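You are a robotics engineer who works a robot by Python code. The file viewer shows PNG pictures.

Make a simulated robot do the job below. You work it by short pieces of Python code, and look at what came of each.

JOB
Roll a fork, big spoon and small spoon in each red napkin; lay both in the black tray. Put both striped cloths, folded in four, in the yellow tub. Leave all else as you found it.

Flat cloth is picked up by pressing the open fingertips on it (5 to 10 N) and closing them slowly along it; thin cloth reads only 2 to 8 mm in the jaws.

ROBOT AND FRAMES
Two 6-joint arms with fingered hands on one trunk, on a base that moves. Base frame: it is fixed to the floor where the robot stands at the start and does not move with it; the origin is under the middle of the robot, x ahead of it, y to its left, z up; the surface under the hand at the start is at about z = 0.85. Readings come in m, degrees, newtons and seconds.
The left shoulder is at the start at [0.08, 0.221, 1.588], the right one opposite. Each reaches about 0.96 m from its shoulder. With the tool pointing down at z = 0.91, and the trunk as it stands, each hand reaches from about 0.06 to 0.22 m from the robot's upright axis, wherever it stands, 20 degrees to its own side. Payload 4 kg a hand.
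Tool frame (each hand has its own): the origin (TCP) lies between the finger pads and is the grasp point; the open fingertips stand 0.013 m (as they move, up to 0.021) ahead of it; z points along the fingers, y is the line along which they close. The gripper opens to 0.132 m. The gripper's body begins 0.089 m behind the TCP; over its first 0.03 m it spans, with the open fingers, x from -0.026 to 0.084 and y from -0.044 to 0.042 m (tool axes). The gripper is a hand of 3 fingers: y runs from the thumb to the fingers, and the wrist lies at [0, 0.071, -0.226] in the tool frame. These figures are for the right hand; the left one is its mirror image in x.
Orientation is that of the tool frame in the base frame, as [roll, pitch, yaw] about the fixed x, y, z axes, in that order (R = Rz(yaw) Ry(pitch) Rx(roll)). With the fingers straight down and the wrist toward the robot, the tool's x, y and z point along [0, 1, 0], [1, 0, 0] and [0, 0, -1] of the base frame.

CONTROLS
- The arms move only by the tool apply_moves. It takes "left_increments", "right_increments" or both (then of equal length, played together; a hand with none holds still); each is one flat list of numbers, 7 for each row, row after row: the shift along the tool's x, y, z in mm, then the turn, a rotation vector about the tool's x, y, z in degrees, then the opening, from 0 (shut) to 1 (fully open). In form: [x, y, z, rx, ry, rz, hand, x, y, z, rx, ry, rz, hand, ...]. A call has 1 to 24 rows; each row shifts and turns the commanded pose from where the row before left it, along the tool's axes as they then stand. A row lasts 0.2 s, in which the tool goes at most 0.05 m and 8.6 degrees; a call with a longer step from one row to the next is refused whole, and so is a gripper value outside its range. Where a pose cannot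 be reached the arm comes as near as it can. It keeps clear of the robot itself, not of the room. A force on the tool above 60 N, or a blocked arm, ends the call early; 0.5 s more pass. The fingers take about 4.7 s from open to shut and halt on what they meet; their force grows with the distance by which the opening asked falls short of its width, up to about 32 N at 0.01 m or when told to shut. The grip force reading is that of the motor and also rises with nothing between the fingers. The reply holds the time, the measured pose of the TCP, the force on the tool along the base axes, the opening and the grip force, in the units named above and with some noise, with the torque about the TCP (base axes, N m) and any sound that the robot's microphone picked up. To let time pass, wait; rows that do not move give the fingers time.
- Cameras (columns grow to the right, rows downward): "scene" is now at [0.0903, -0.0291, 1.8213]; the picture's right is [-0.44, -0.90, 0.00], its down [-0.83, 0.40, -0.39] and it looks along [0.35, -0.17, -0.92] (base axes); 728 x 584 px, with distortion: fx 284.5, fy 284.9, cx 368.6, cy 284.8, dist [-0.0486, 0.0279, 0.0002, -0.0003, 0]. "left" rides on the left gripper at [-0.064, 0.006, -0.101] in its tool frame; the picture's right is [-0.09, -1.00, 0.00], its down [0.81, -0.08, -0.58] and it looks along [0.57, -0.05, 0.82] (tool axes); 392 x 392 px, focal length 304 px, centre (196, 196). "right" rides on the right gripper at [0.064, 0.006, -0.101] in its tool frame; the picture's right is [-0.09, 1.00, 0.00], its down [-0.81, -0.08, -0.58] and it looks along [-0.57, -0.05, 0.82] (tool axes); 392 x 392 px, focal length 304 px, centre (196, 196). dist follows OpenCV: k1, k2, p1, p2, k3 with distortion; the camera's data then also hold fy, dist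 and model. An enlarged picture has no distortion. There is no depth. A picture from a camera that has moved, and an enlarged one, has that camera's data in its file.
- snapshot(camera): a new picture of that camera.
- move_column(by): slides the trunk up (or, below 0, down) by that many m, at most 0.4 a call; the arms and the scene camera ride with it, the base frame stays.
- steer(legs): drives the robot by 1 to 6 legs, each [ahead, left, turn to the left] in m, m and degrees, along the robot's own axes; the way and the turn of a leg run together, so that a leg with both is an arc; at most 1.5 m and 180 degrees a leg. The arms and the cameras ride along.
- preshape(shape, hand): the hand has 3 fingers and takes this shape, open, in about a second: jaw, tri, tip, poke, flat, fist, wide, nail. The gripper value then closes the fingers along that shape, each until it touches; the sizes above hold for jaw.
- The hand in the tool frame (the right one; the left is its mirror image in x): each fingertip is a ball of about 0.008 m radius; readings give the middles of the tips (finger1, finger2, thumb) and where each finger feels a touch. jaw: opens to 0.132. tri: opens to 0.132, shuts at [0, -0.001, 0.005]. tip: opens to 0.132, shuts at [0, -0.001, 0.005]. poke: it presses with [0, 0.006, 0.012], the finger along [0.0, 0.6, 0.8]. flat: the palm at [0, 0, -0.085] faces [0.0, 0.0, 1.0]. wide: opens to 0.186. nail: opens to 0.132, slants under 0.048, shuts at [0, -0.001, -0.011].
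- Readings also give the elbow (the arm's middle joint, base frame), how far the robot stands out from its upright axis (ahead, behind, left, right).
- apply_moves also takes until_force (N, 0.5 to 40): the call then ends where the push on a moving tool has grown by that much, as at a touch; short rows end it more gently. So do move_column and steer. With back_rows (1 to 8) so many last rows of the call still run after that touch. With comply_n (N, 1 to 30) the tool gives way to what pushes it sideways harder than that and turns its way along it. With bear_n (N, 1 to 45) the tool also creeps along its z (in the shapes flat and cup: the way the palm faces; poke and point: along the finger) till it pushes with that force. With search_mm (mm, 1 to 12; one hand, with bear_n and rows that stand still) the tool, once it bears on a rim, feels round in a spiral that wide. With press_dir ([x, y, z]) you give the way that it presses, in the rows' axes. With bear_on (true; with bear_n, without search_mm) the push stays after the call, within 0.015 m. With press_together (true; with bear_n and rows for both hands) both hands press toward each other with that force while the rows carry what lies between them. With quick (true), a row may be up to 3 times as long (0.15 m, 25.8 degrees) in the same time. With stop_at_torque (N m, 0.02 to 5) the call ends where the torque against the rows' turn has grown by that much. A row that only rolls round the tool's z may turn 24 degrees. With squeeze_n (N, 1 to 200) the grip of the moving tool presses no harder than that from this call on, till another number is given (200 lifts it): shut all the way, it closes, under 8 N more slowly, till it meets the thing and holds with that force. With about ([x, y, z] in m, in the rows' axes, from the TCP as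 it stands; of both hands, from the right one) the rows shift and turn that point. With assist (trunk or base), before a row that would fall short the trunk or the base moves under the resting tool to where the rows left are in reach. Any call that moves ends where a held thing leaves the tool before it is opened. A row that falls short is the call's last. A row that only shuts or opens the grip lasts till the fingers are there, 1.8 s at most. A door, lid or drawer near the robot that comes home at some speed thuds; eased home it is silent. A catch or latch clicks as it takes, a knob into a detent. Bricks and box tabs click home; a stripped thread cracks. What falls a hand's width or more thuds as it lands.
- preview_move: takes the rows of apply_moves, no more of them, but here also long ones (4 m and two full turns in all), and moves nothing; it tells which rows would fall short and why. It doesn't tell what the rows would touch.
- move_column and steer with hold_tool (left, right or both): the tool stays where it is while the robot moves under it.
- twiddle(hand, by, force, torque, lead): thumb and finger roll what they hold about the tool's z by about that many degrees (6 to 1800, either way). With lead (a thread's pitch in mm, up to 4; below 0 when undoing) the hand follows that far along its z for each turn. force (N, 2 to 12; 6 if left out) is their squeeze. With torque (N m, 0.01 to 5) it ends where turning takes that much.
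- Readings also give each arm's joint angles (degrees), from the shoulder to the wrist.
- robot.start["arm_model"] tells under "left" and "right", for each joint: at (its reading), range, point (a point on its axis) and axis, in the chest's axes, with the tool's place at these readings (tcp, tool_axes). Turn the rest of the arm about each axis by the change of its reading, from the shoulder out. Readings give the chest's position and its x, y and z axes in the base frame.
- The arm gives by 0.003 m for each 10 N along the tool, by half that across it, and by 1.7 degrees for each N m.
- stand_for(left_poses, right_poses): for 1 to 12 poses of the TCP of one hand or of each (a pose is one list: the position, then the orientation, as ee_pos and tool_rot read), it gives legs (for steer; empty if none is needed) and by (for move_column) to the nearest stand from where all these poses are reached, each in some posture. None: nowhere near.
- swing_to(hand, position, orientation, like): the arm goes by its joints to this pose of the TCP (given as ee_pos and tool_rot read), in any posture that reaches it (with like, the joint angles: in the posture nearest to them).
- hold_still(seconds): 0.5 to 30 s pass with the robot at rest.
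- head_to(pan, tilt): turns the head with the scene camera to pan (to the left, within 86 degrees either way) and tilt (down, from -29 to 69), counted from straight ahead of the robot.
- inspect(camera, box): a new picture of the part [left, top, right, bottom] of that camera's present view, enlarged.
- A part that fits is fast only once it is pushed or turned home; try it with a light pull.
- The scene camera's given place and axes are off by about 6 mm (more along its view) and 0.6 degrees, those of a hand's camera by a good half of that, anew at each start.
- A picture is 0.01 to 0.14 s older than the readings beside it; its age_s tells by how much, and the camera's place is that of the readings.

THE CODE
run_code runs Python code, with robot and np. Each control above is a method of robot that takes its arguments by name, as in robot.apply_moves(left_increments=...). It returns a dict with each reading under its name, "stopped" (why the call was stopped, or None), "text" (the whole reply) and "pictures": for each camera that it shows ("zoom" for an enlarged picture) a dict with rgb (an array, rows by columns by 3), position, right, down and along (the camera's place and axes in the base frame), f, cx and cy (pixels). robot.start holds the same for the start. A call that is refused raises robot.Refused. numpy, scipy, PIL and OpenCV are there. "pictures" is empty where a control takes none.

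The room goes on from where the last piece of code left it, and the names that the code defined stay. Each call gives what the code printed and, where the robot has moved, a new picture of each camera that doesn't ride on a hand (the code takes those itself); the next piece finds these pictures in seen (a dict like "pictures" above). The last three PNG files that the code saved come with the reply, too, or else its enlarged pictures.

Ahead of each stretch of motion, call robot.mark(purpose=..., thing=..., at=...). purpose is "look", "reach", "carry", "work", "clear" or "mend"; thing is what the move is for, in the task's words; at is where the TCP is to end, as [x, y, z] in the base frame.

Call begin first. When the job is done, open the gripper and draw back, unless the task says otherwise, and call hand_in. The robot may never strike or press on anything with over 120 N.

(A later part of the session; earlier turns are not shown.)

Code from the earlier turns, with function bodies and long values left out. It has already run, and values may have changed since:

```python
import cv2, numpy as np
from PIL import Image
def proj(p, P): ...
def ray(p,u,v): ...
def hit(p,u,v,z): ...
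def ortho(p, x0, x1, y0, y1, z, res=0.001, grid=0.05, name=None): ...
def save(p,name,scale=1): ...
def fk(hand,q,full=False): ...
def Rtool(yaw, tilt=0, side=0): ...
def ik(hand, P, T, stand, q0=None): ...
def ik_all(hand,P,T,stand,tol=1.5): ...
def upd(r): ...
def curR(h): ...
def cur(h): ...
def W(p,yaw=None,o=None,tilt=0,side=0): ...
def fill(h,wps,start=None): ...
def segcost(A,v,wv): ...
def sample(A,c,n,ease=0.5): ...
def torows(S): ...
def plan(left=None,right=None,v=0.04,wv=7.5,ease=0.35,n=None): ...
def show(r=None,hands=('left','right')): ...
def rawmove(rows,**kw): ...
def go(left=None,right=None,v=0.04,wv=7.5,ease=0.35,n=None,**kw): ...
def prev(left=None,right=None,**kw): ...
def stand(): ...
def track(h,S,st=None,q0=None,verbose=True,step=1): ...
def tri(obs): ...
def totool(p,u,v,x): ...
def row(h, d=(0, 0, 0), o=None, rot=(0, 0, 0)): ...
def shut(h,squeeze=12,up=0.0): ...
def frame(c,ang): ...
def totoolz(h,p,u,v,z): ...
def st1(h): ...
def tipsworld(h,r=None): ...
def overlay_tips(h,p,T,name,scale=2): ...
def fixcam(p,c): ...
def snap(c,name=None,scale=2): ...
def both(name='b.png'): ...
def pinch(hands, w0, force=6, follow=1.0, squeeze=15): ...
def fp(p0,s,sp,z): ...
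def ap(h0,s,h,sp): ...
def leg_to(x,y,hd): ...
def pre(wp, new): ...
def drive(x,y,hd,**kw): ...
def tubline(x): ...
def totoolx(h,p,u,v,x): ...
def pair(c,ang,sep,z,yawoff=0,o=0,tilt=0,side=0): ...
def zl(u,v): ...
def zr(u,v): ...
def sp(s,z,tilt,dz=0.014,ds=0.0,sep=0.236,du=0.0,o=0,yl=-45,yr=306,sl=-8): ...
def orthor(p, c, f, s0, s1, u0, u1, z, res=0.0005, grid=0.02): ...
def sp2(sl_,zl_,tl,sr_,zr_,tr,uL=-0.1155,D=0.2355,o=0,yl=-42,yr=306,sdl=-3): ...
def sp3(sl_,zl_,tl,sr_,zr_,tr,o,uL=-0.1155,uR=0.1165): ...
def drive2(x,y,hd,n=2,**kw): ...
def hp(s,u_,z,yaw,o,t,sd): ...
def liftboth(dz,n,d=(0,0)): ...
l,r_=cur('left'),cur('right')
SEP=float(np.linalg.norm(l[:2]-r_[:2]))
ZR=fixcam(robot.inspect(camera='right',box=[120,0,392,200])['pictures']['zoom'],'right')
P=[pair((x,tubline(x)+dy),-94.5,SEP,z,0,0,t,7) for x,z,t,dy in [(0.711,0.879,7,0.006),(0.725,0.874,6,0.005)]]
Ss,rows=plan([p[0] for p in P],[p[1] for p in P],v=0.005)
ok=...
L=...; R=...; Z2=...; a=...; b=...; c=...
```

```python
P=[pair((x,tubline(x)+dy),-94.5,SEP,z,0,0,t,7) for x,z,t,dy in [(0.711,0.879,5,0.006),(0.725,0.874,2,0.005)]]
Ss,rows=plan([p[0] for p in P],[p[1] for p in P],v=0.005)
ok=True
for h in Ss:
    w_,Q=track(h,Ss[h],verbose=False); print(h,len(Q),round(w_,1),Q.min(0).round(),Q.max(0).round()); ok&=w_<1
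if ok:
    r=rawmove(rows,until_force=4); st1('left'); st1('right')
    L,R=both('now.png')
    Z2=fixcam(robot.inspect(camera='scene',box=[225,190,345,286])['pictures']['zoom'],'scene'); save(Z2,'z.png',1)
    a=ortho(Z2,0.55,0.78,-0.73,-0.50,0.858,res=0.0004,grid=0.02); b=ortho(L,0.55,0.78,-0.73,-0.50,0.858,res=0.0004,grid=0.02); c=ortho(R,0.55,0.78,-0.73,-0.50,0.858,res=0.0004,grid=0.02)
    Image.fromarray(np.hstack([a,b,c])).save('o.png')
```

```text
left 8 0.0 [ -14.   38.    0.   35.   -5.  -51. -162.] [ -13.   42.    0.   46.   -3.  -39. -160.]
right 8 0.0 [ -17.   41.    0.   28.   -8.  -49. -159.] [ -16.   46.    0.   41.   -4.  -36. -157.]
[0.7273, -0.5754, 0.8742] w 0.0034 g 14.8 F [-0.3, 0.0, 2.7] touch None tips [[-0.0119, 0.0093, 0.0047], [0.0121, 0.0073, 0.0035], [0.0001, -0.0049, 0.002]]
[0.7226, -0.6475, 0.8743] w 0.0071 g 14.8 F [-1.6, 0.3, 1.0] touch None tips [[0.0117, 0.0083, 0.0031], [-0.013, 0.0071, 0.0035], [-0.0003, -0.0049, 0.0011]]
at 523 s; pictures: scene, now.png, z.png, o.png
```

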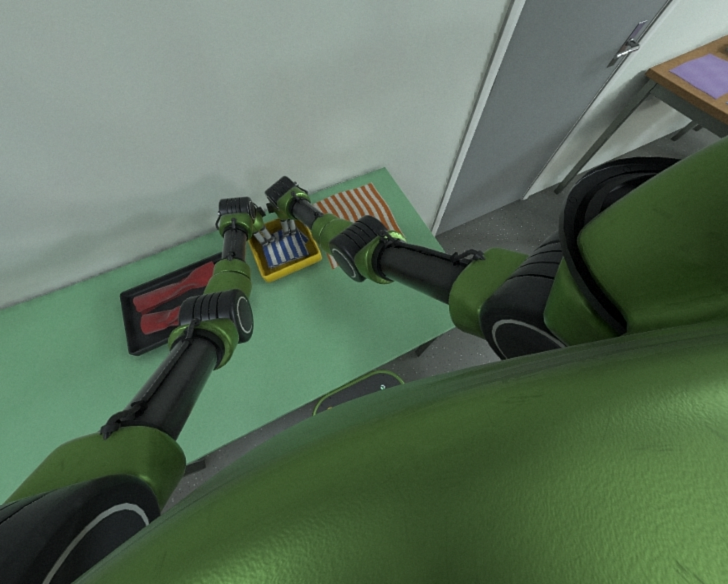

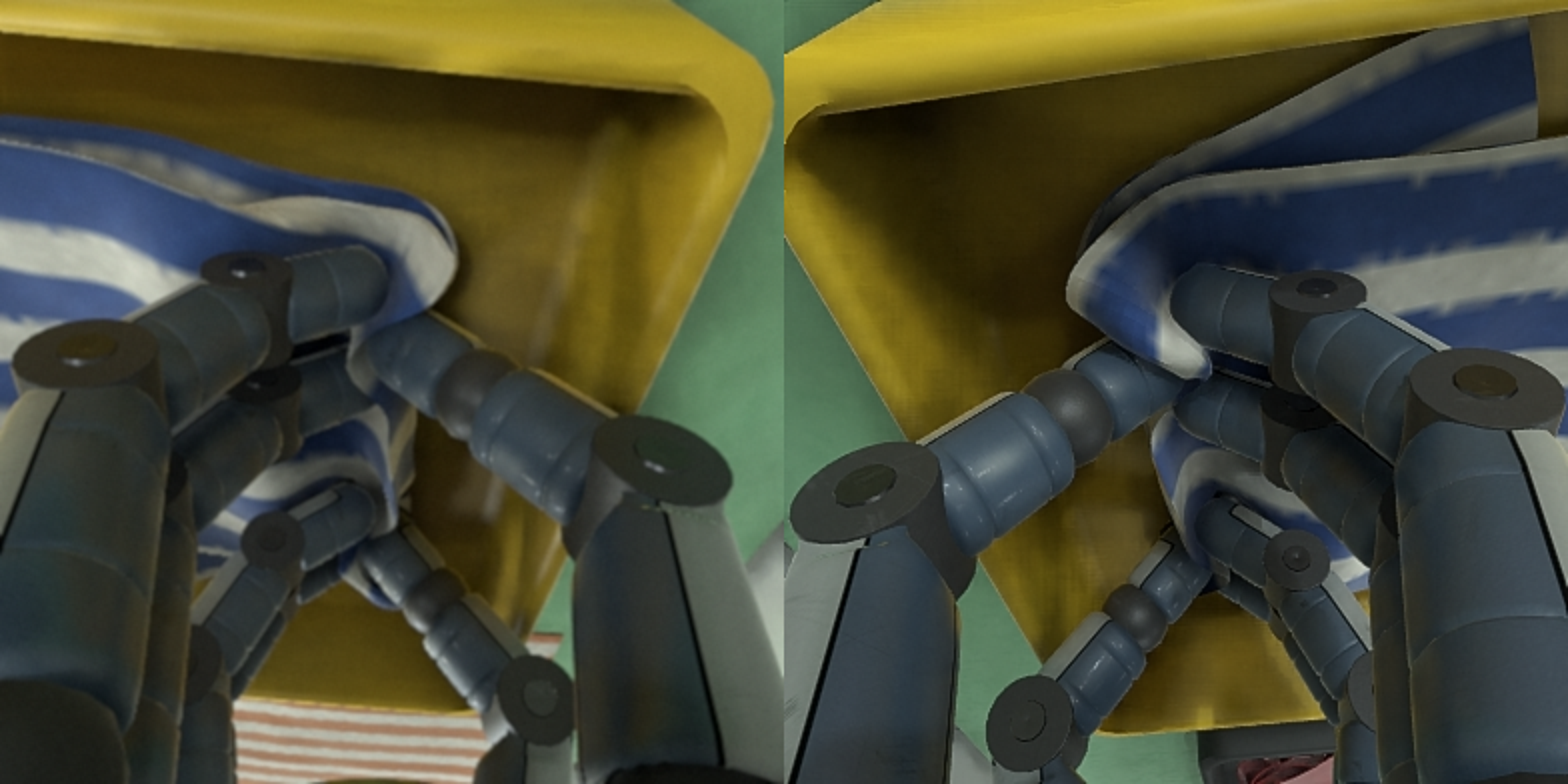

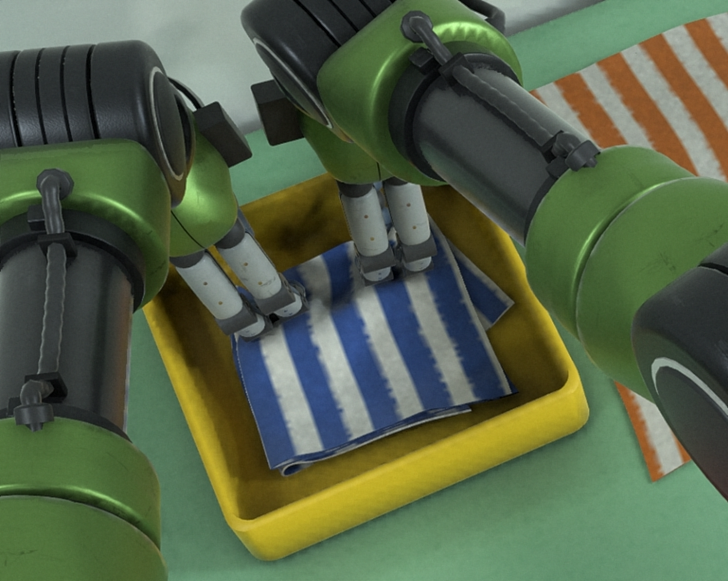

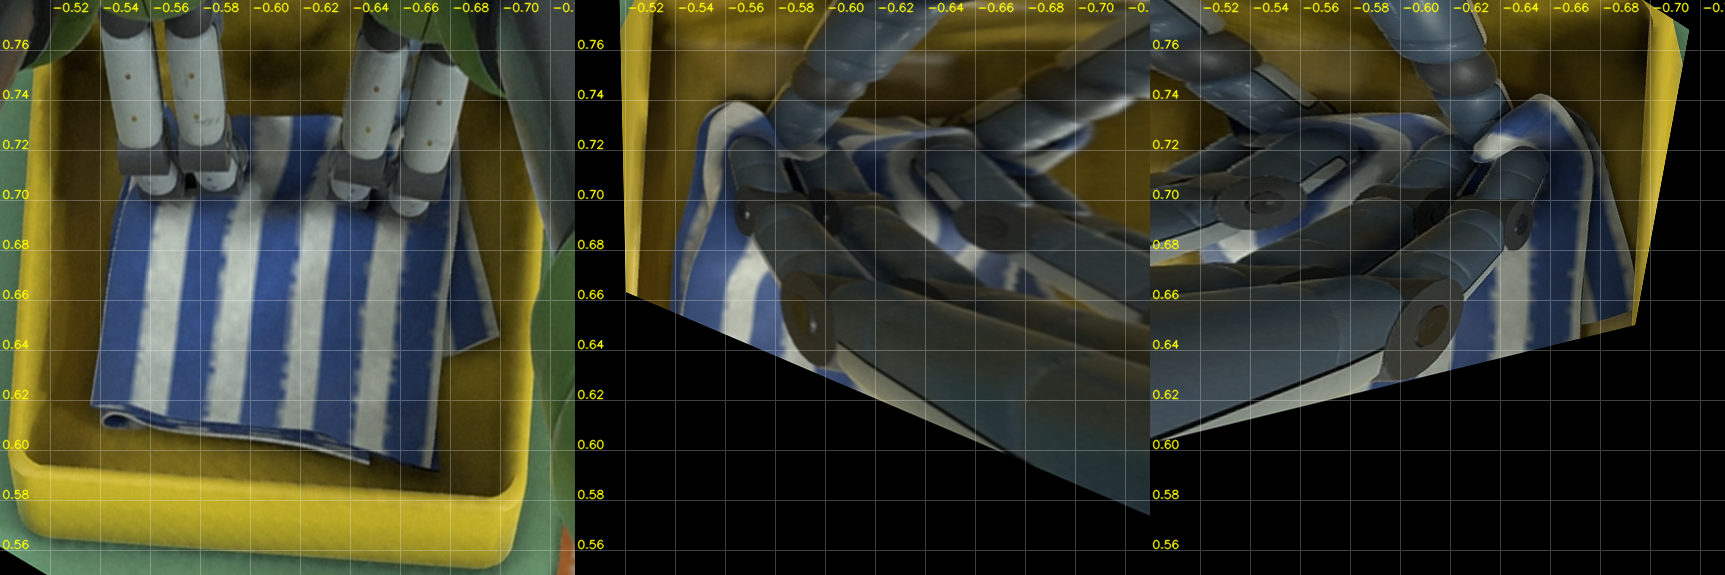

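```python
robot.mark(purpose='mend',thing='blue striped cloth',at=[0.622,-0.686,0.895])
r=rawmove({'right':np.array([row('right',(0,0,0.002),o=0.08),row('right',(0,0,0.004),o=0.13),row('right',(0,0,0.006),o=0.14)])})
def thumbW(pt,yaw,o,tilt,side=0):
    # TCP pose that puts the middle of the thumb's tip at pt
    Rm=Rtool(yaw,tilt,side); off=np.array([0,-(o*0.132/2+0.009),0.004])
    return W(np.array(pt)-Rm@off,yaw,o,tilt,side)
wr=[W((0.715,-0.655,0.915),265.5,0.2,5,-7),W((0.675,-0.678,0.935),266,0.42,18,-3),thumbW((0.664,-0.689,0.893),267,0.57,30)]
Ss,rows=plan(None,wr,v=0.011,wv=3)
w_,Q=track('right',Ss['right'],verbose=False); print(len(Q),round(w_,1),Q.min(0).round(),Q.max(0).round(), wr[-1])
if w_<1:
    r=rawmove(rows); st1('right'); st1('left')
    L,R=both('now.png')
    Z2=fixcam(robot.inspect(camera='scene',box=[225,190,345,286])['pictures']['zoom'],'scene'); save(Z2,'z.png',1)
    a=ortho(Z2,0.55,0.78,-0.73,-0.50,0.86,res=0.0004,grid=0.02); c=ortho(R,0.55,0.78,-0.73,-0.50,0.86,res=0.0004,grid=0.02)
    Image.fromarray(np.hstack([a,c])).save('o.png')
```

```text
14 0.0 [ -16.   42.    0.   34.   -7.  -73. -167.] [ -14.   46.    0.   44.   -2.  -40. -158.] [  0.6257  -0.687    0.9198 267.      30.       0.       0.57  ]
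[0.626, -0.6872, 0.9198] w 0.075 g 0.0 F [-0.5, 0.3, -1.2] touch None tips [[0.012, 0.045, 0.0048], [-0.012, 0.0453, 0.0047], [-0.0003, -0.046, 0.0043]]
[0.7276, -0.5754, 0.8741] w 0.0034 g 14.3 F [-0.3, 0.2, 3.0] touch None tips [[-0.0119, 0.0093, 0.0047], [0.0121, 0.0073, 0.0035], [0.0001, -0.0049, 0.002]]
at 528 s; pictures: scene, now.png, z.png, o.png
```

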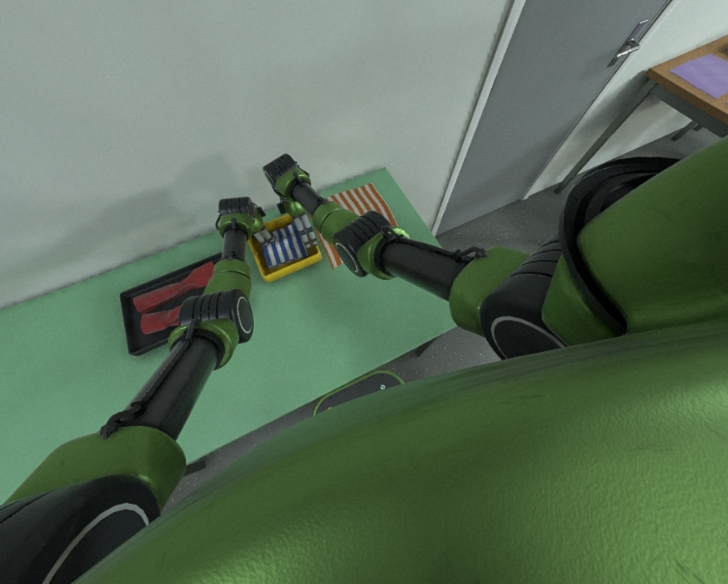

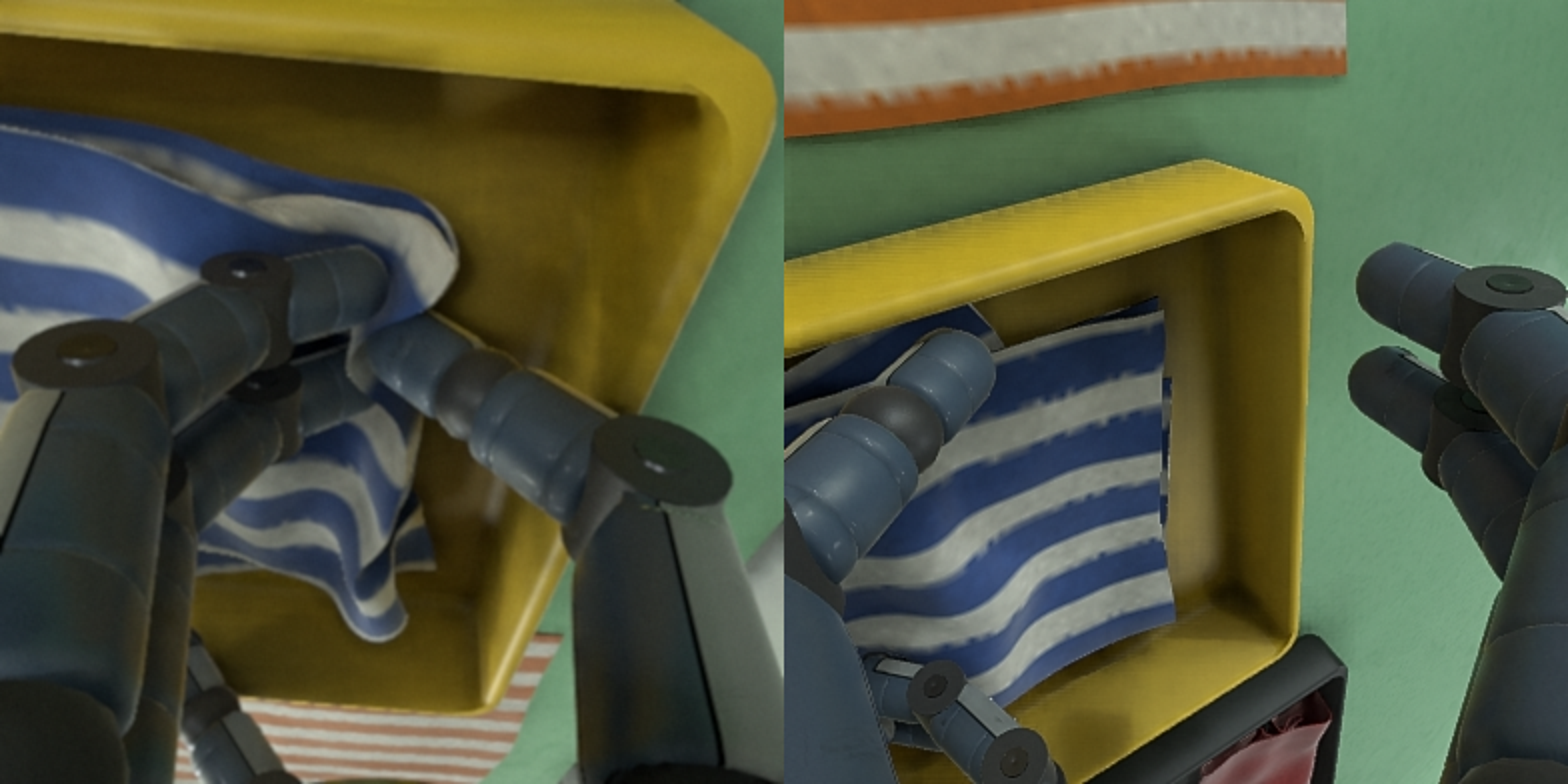

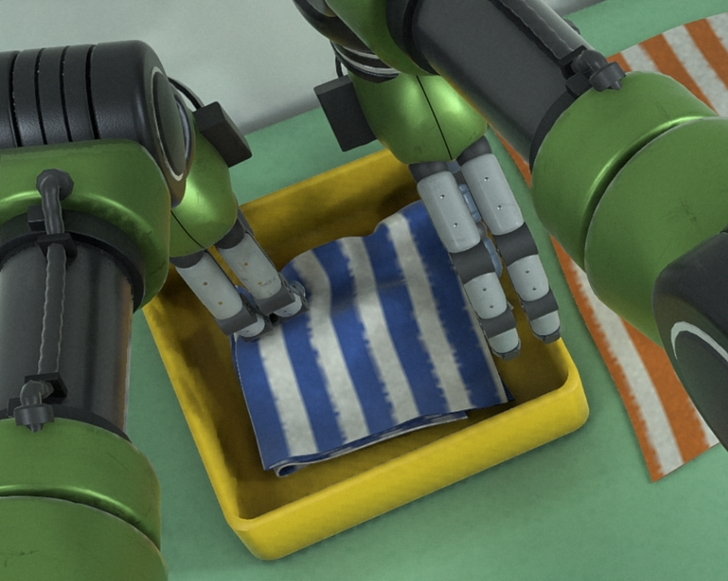

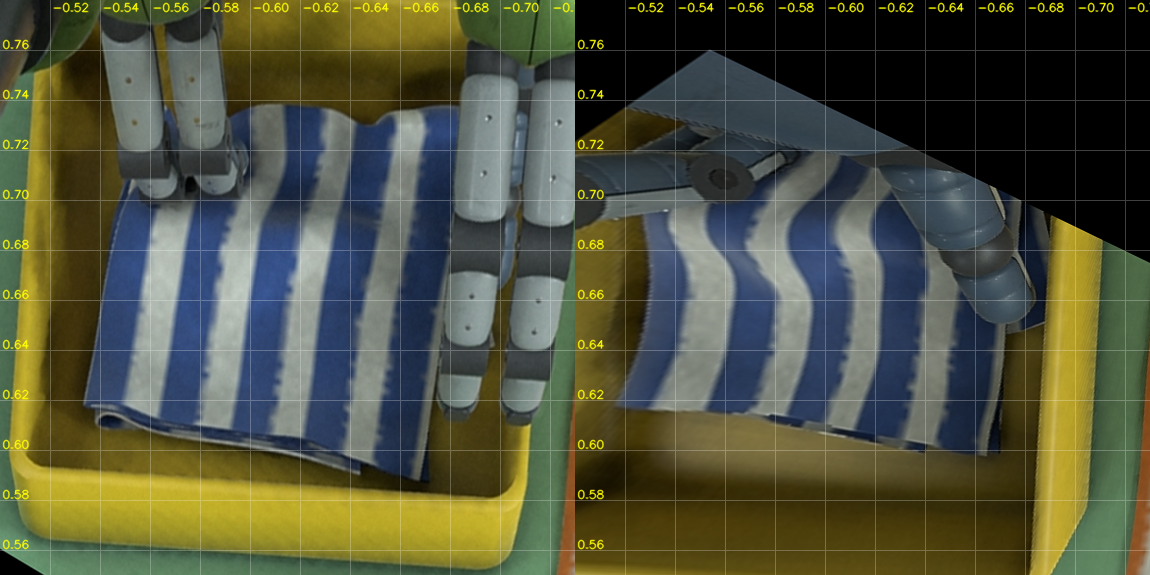

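```python
import inspect as _i
L,R=both('x.png')
print(cur('left'),cur('right'))
```

```text
[  0.7276  -0.5754   0.8741 -94.4542   1.9838   7.3044   0.    ] [  0.626   -0.6872   0.9198 266.8254  30.1995   0.3471   0.57  ]
at 528 s; pictures: x.png
```

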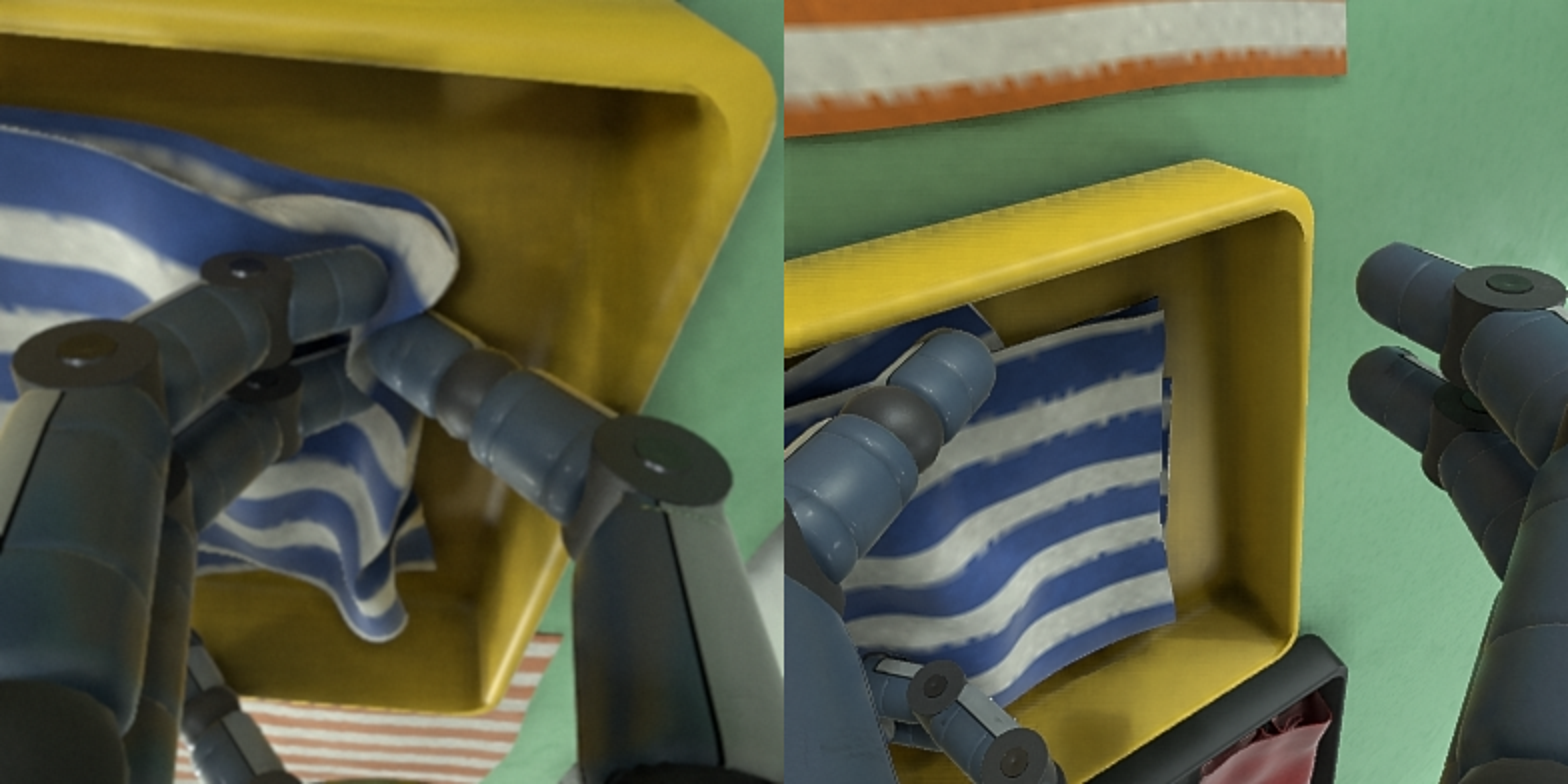

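```python
z=fixcam(robot.inspect(camera='right',box=[0,110,200,310])['pictures']['zoom'],'right')
save(z,'z.png',1)
im=ortho(z,0.56,0.76,-0.74,-0.58,0.861,res=0.0003,grid=0.02,name='o.png')
s=fixcam(robot.inspect(camera='scene',box=[380,180,540,320])['pictures']['zoom'],'scene')
save(s,'s.png',1)
print(proj(s,np.array([0.66,-0.69,0.86])))
```

```text
[-277.0872  241.3666]
at 528 s; pictures: z.png, o.png, s.png
```

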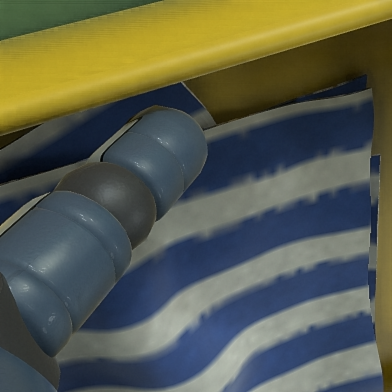

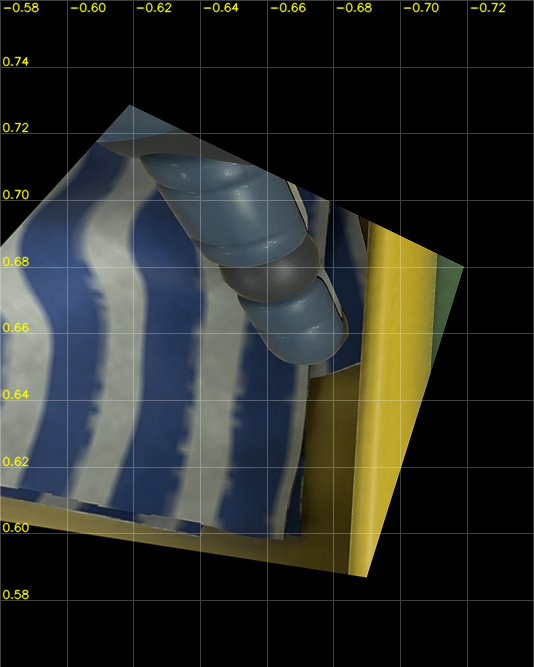

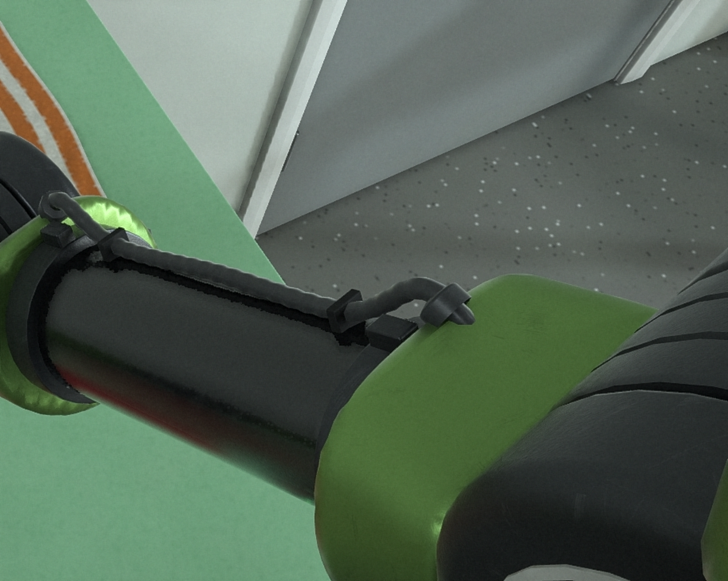

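```python
wp=thumbW((0.662,-0.6865,0.862),267,0.57,30)
robot.mark(purpose='mend',thing='blue striped cloth: short corner',at=list(wp[:3]))
f0=robot.hold_still(seconds=0.5)
print({k:v for k,v in f0.items() if 'force' in k})
r=go(right=[wp],v=0.006,until_force=3)
show(r); st1('right'); st1('left')
c=cur('right'); Rm=Rtool(c[3],c[4],c[5]); print('thumb',c[:3]+Rm@np.array([0,-(0.57*0.066+0.009),0.004]))
L,R=both('x.png')
```

```text
{'left_contact_force': [0.1, 0.1, 2.8], 'left_mean force': [-0.14, 0.31, 2.89], 'left_grasp_force': 15.0, 'right_contact_force': [-0.3, 0.2, -0.9], 'right_mean force': [-0.5, 0.29, -1.03], 'right_grasp_force': 0.1}
STOP: stopped in row 6 (right hand): the force on the tool changed by as much as was asked; the commanded pose now lies on the row's line, as far along as the tool got
t 530.1 stopped: stopped in row 6 (right hand): the force on the tool changed by as much as was asked; the commanded pose now lies on the row's line, as far along as the tool got | base [-0.0065, -0.5622, -5.0] chest z 1.4647
  left [ 0.7279 -0.5751  0.8745] [-94.5   2.    7.3] w 0.0034 g 15.2 F [-0.7, 0.4, 2.0] q [-13.3, 39.5, 0.0, 40.6, -4.4, -41.5, -161.3]
  right [ 0.6246 -0.6845  0.8943] [267.1  29.9  -0.2] w 0.0747 g 0.0 F [-1.4, 0.1, 0.4] q [-14.8, 45.6, 0.0, 33.4, -2.2, -69.0, -166.4]
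[0.6246, -0.6845, 0.8943] w 0.0747 g 0.0 F [-1.4, 0.1, 0.4] touch None tips [[0.012, 0.045, 0.0048], [-0.012, 0.0453, 0.0047], [-0.0003, -0.046, 0.0043]]
[0.7279, -0.5751, 0.8745] w 0.0034 g 15.2 F [-0.7, 0.4, 2.0] touch None tips [[-0.0119, 0.0093, 0.0047], [0.0121, 0.0073, 0.0035], [0.0001, -0.0049, 0.002]]
thumb [ 0.663  -0.6864  0.8676]
at 530 s; pictures: scene, x.png
```

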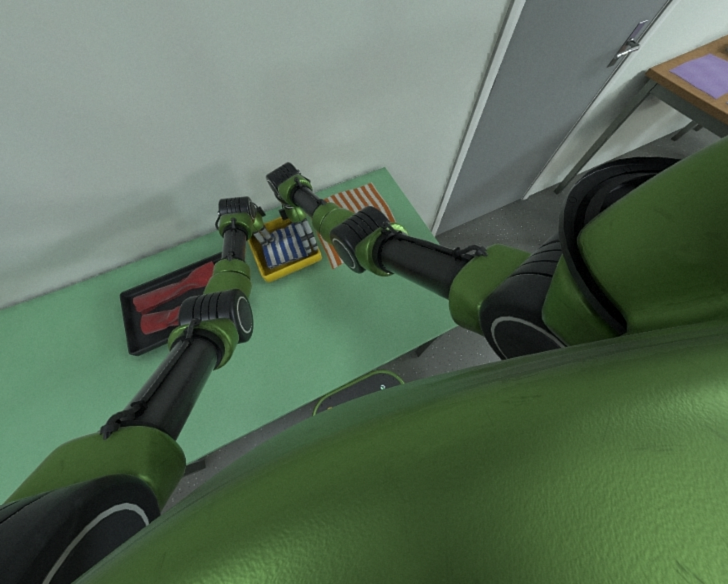

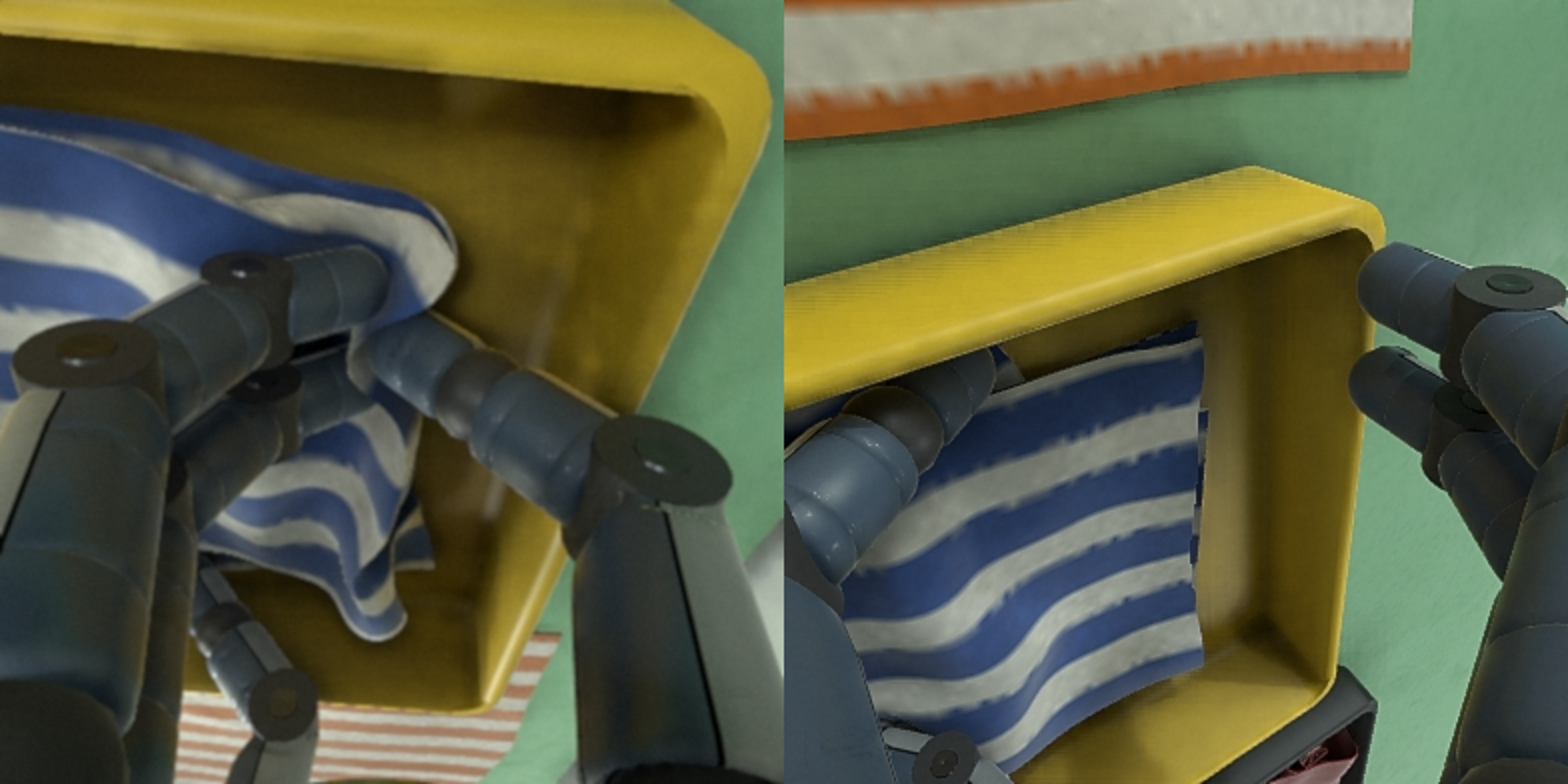

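```python
c=cur('right').copy()
w1=c.copy(); w1[2]-=0.0006
w2=w1.copy(); w2[0]-=0.042; w2[1]+=0.0033
robot.mark(purpose='mend',thing='blue striped cloth: draw short corner out',at=list(w2[:3]))
r=go(right=[w1,w2],v=0.006,comply_n=12) if False else go(right=[w1,w2],v=0.006)
show(r)
L,R=both('x.png')
```

```text
t 532.2 stopped: None | base [-0.0065, -0.5622, -5.0] chest z 1.4647
  left [ 0.7279 -0.5752  0.8745] [-94.5   2.    7.3] w 0.0034 g 14.8 F [-0.4, 0.0, 2.2] q [-13.3, 39.5, 0.0, 40.5, -4.4, -41.4, -161.3]
  right [ 0.5819 -0.6814  0.8945] [267.1  29.9  -0.2] w 0.0753 g 0.1 F [0.4, -0.3, -0.4] q [-15.8, 34.0, 0.0, 54.4, -2.3, -78.4, -165.8]
at 532 s; pictures: scene, x.png
```

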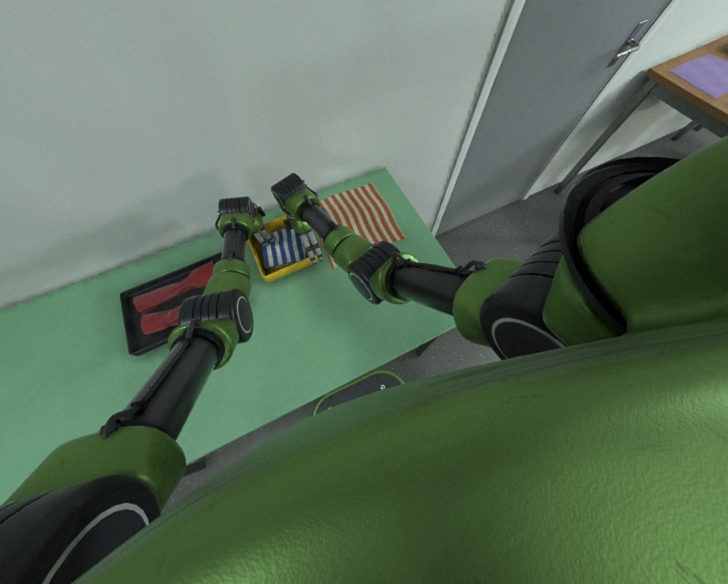

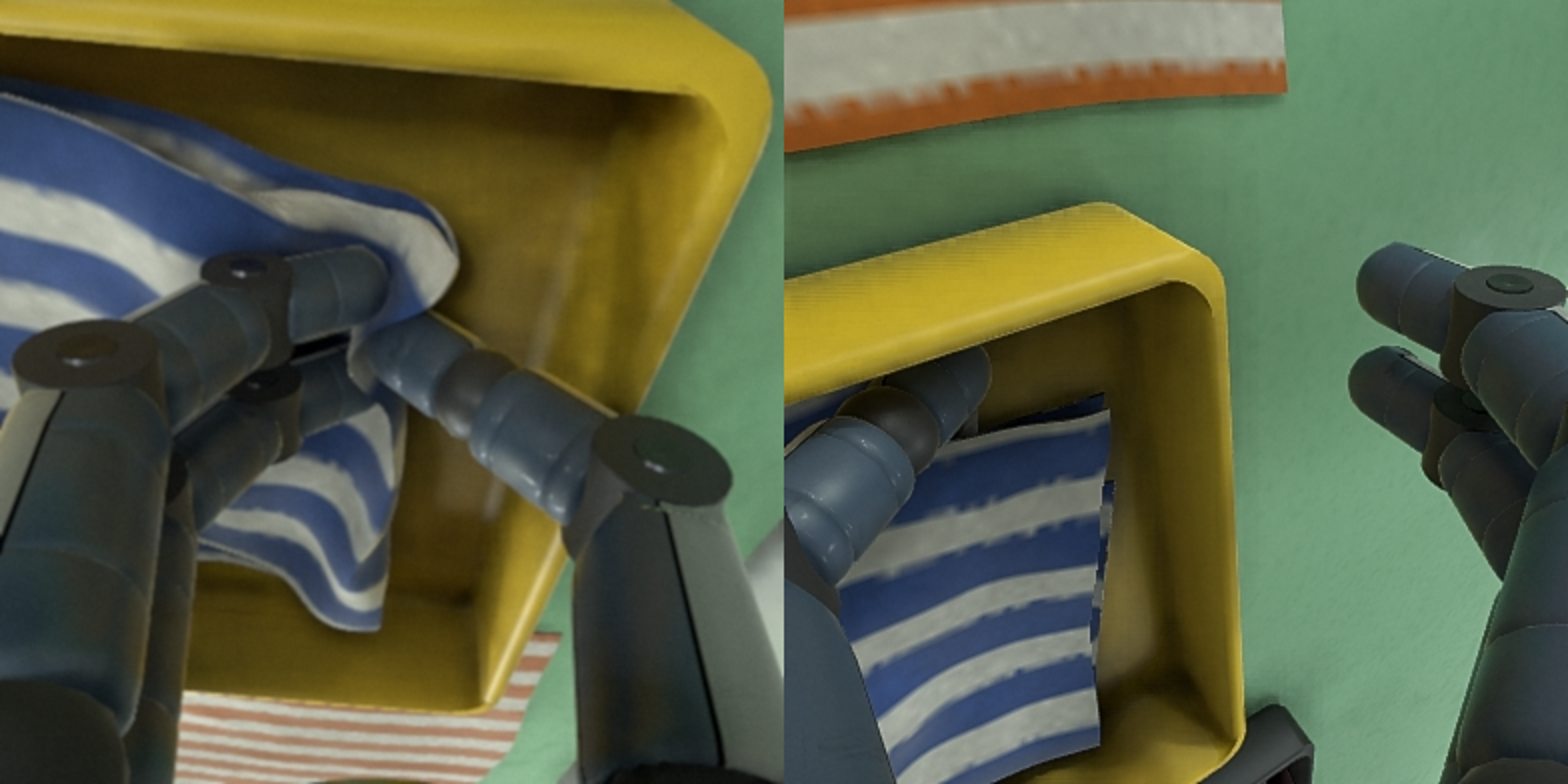

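```python
z=fixcam(robot.inspect(camera='right',box=[0,130,250,380])['pictures']['zoom'],'right')
save(z,'z.png',2)
im=ortho(z,0.56,0.70,-0.72,-0.52,0.861,res=0.0003,grid=0.02,name='o.png')
uv=proj(seen['scene'],np.array([0.669,-0.612,0.87])); print(uv)
s=fixcam(robot.inspect(camera='scene',box=[int(uv[0]-60),int(uv[1]-48),int(uv[0]+60),int(uv[1]+48)])['pictures']['zoom'],'scene')
save(s,'s.png',1)
```

```text
[282.4736 243.9024]
at 532 s; pictures: z.png, o.png, s.png
```

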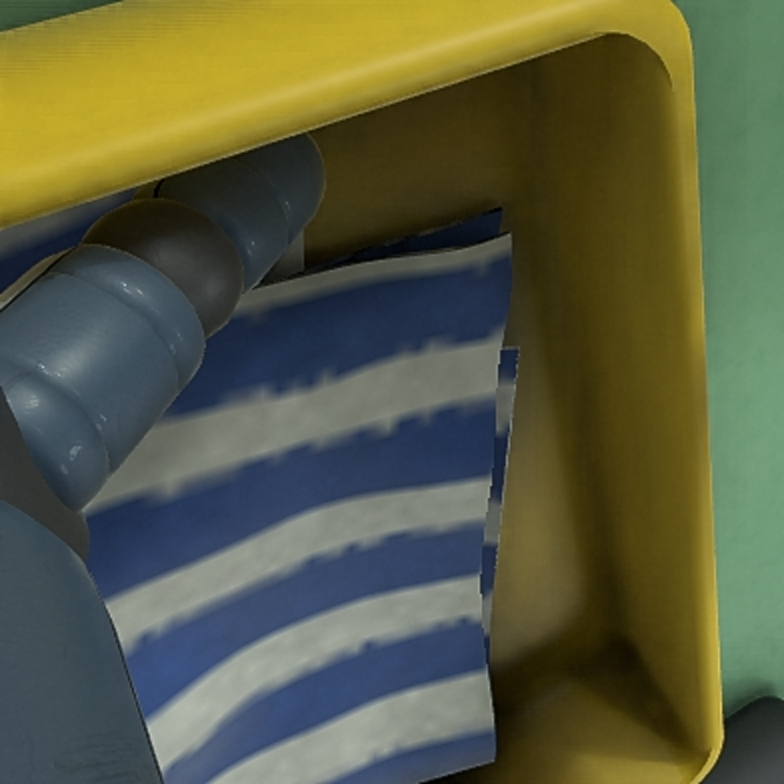

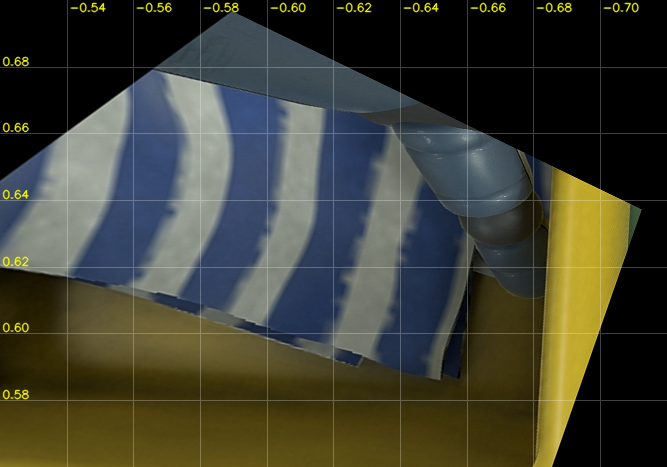

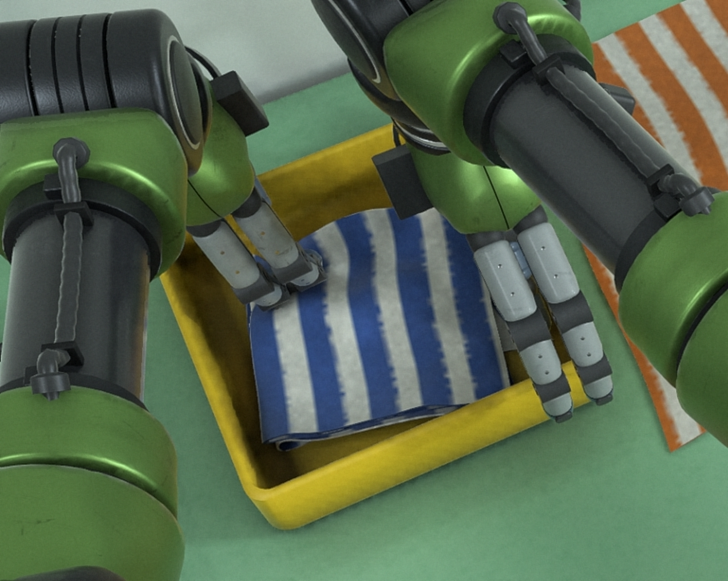

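```python
c=cur('right').copy()
w1=c.copy(); w1[2]-=0.0013; w1[1]+=0.002
w2=w1.copy(); w2[0]-=0.018; w2[1]+=0.013
robot.mark(purpose='mend',thing='blue striped cloth: slide short corner in',at=list(w2[:3]))
r=go(right=[w1,w2],v=0.004)
show(r)
z=fixcam(robot.inspect(camera='right',box=[0,130,250,380])['pictures']['zoom'],'right')
im=ortho(z,0.56,0.70,-0.72,-0.52,0.861,res=0.0003,grid=0.02,name='o.png')
s=fixcam(robot.inspect(camera='scene',box=[int(uv[0]-60),int(uv[1]-48),int(uv[0]+60),int(uv[1]+48)])['pictures']['zoom'],'scene')
save(s,'s.png',1)
L,R=both('x.png')
```

```text
t 534.1 stopped: None | base [-0.0065, -0.5621, -5.0] chest z 1.4647
  left [ 0.7271 -0.5753  0.8747] [-94.5   2.    7.3] w 0.0034 g 15.4 F [-0.1, -0.2, 1.6] q [-13.3, 39.3, 0.0, 40.8, -4.4, -41.6, -161.3]
  right [ 0.564  -0.6664  0.8943] [267.2  29.7  -0.3] w 0.0756 g 0.0 F [0.4, 0.2, 1.0] q [-17.6, 30.8, 0.0, 59.8, -2.7, -80.4, -164.0]
at 534 s; pictures: scene, o.png, s.png, x.png
```

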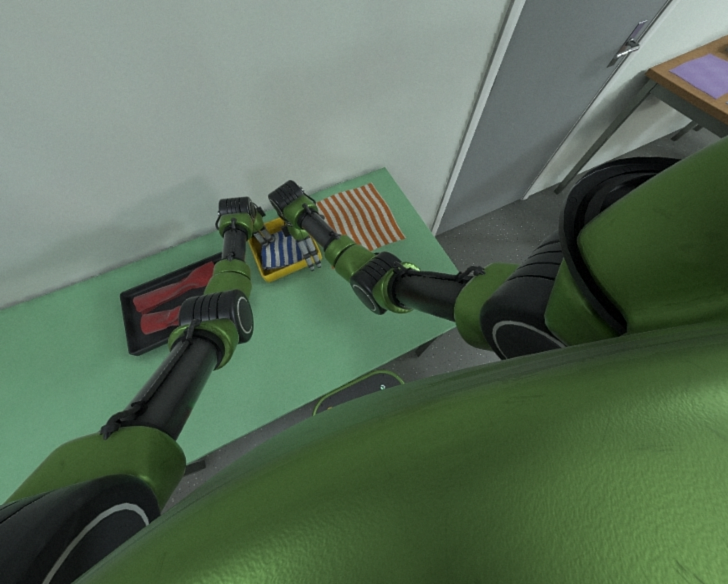

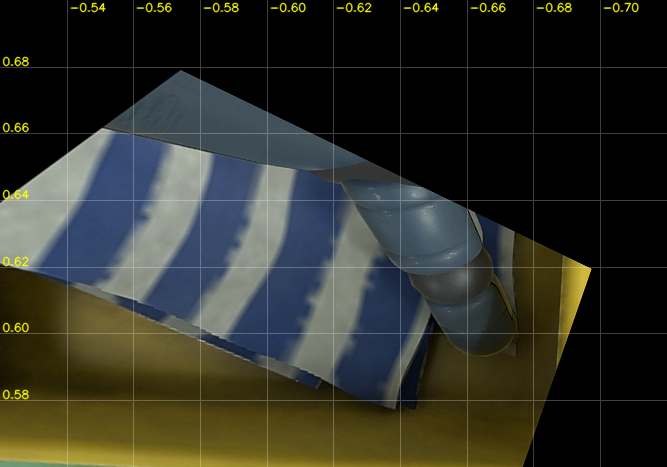

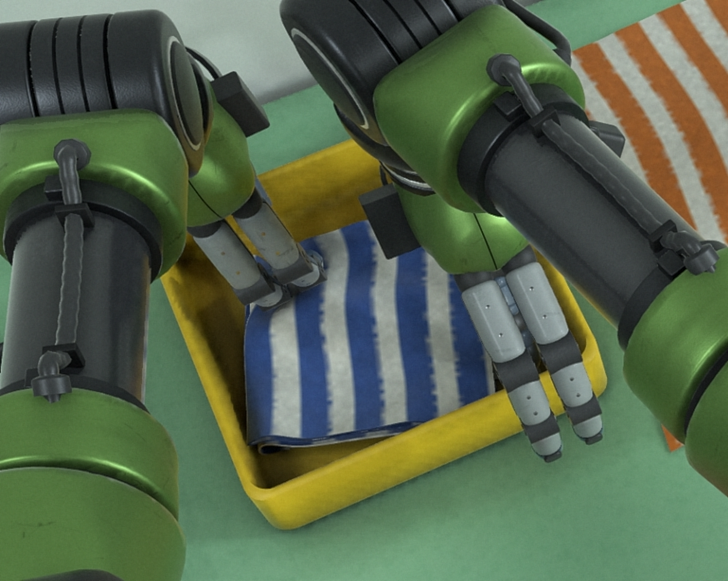

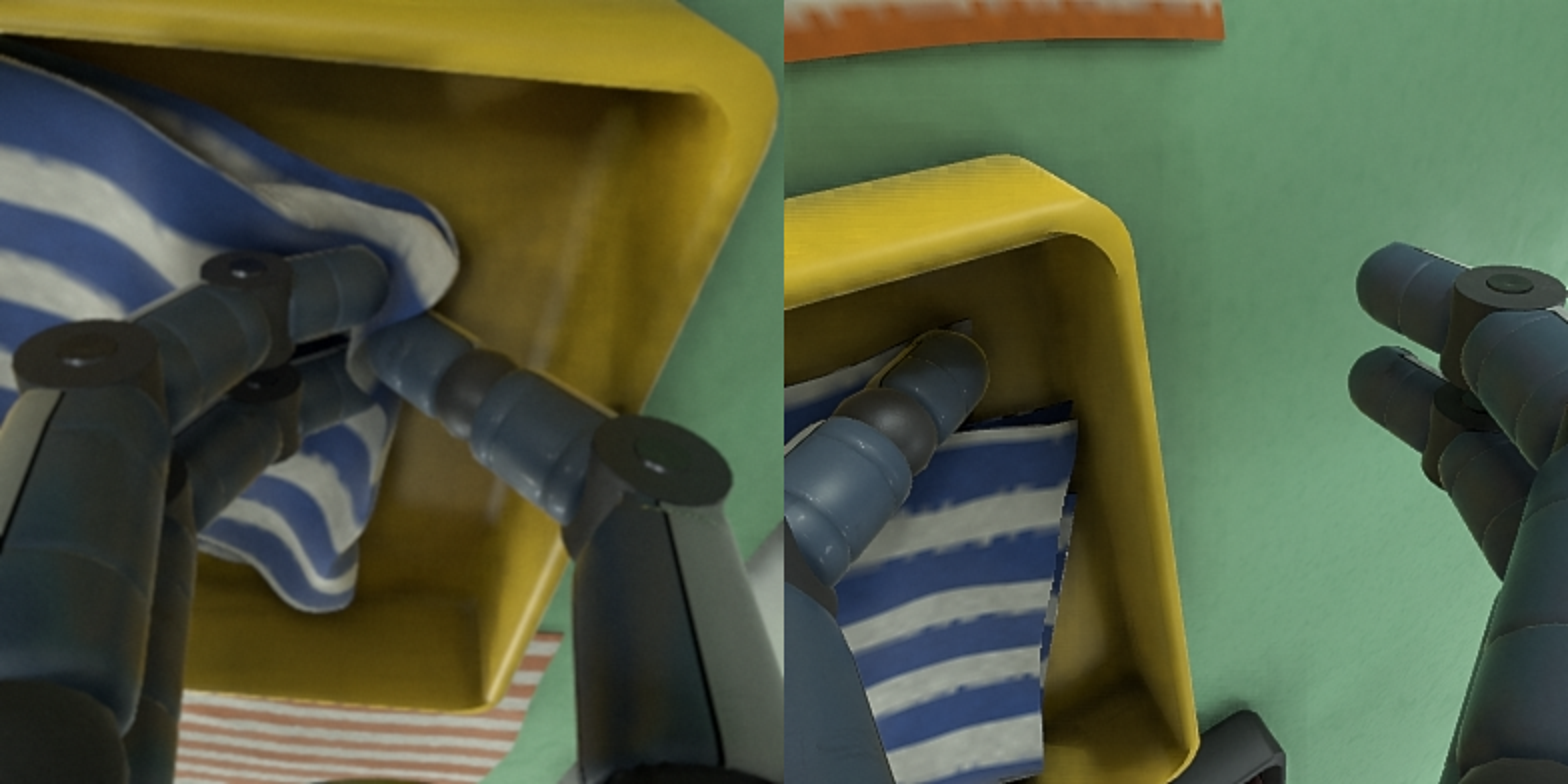

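```python
c=cur('right').copy()
w1=c.copy(); w1[2]+=0.02
w2=W((0.63,-0.668,0.935),262,0.48,16,-5)
w3=W((0.692,-0.662,0.925),258,0.42,4,-7)
robot.mark(purpose='mend',thing='blue striped cloth: reach for the fold',at=list(w3[:3]))
Ss,rows=plan(None,[w1,w2,w3],0.025,7.5,0.35,None)
print(track('right',Ss['right'],stand(),False)[0])
r=rawmove(rows); show(r)
s=fixcam(robot.inspect(camera='scene',box=[int(uv[0]-60),int(uv[1]-48),int(uv[0]+60),int(uv[1]+48)])['pictures']['zoom'],'scene')
save(s,'s.png',1)
L,R=both('x.png')
im=ortho(R,0.56,0.78,-0.72,-0.50,0.866,res=0.0003,grid=0.02,name='o.png')
```

```text
Traceback (most recent call last):
  File "code177", line 7, in <module>
    print(track('right',Ss['right'],stand(),False)[0])
          ~~~~~^^^^^^^^^^^^^^^^^^^^^^^^^^^^^^^^^^^
  File "code7", line 80, in track
    q,e=ik(h,s[:3],Rtool(*s[3:6]),st,q); worst=max(worst,e); Q.append(q)
        ~~^^^^^^^^^^^^^^^^^^^^^^^^^^^^^
  File "code5", line 28, in ik
    s=least_squares(f,np.clip(q0[IDX],lo+1e-3,hi-1e-3),bounds=(lo,hi),max_nfev=60)
                              ~~^^^^^
IndexError: too many indices for array: array is 0-dimensional, but 1 were indexed
at 534 s; pictures: none, as the robot has not moved
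```

```python
Ss,rows=plan(None,[w1,w2,w3],0.025,7.5,0.35,None)
e=track('right',Ss['right'],verbose=False)[0]; print(e)
if e<3:
    r=rawmove(rows); show(r)
    s=fixcam(robot.inspect(camera='scene',box=[int(uv[0]-60),int(uv[1]-48),int(uv[0]+60),int(uv[1]+48)])['pictures']['zoom'],'scene')
    save(s,'s.png',1)
    L,R=both('x.png')
    im=ortho(R,0.56,0.78,-0.72,-0.50,0.866,res=0.0003,grid=0.02,name='o.png')
```

```text
1.033881001610199e-11
t 536.3 stopped: None | base [-0.0065, -0.5622, -5.0] chest z 1.4647
  left [ 0.7272 -0.5753  0.8747] [-94.5   2.    7.3] w 0.0034 g 15.0 F [0.0, 0.0, 2.0] q [-13.3, 39.3, 0.0, 41.0, -4.4, -41.7, -161.3]
  right [ 0.6918 -0.6615  0.9228] [258.2   4.3  -6.9] w 0.0552 g 0.1 F [-0.9, -0.6, -0.5] q [-16.6, 33.9, 0.0, 59.0, -10.2, -57.7, -151.0]
at 536 s; pictures: scene, s.png, x.png, o.png
```

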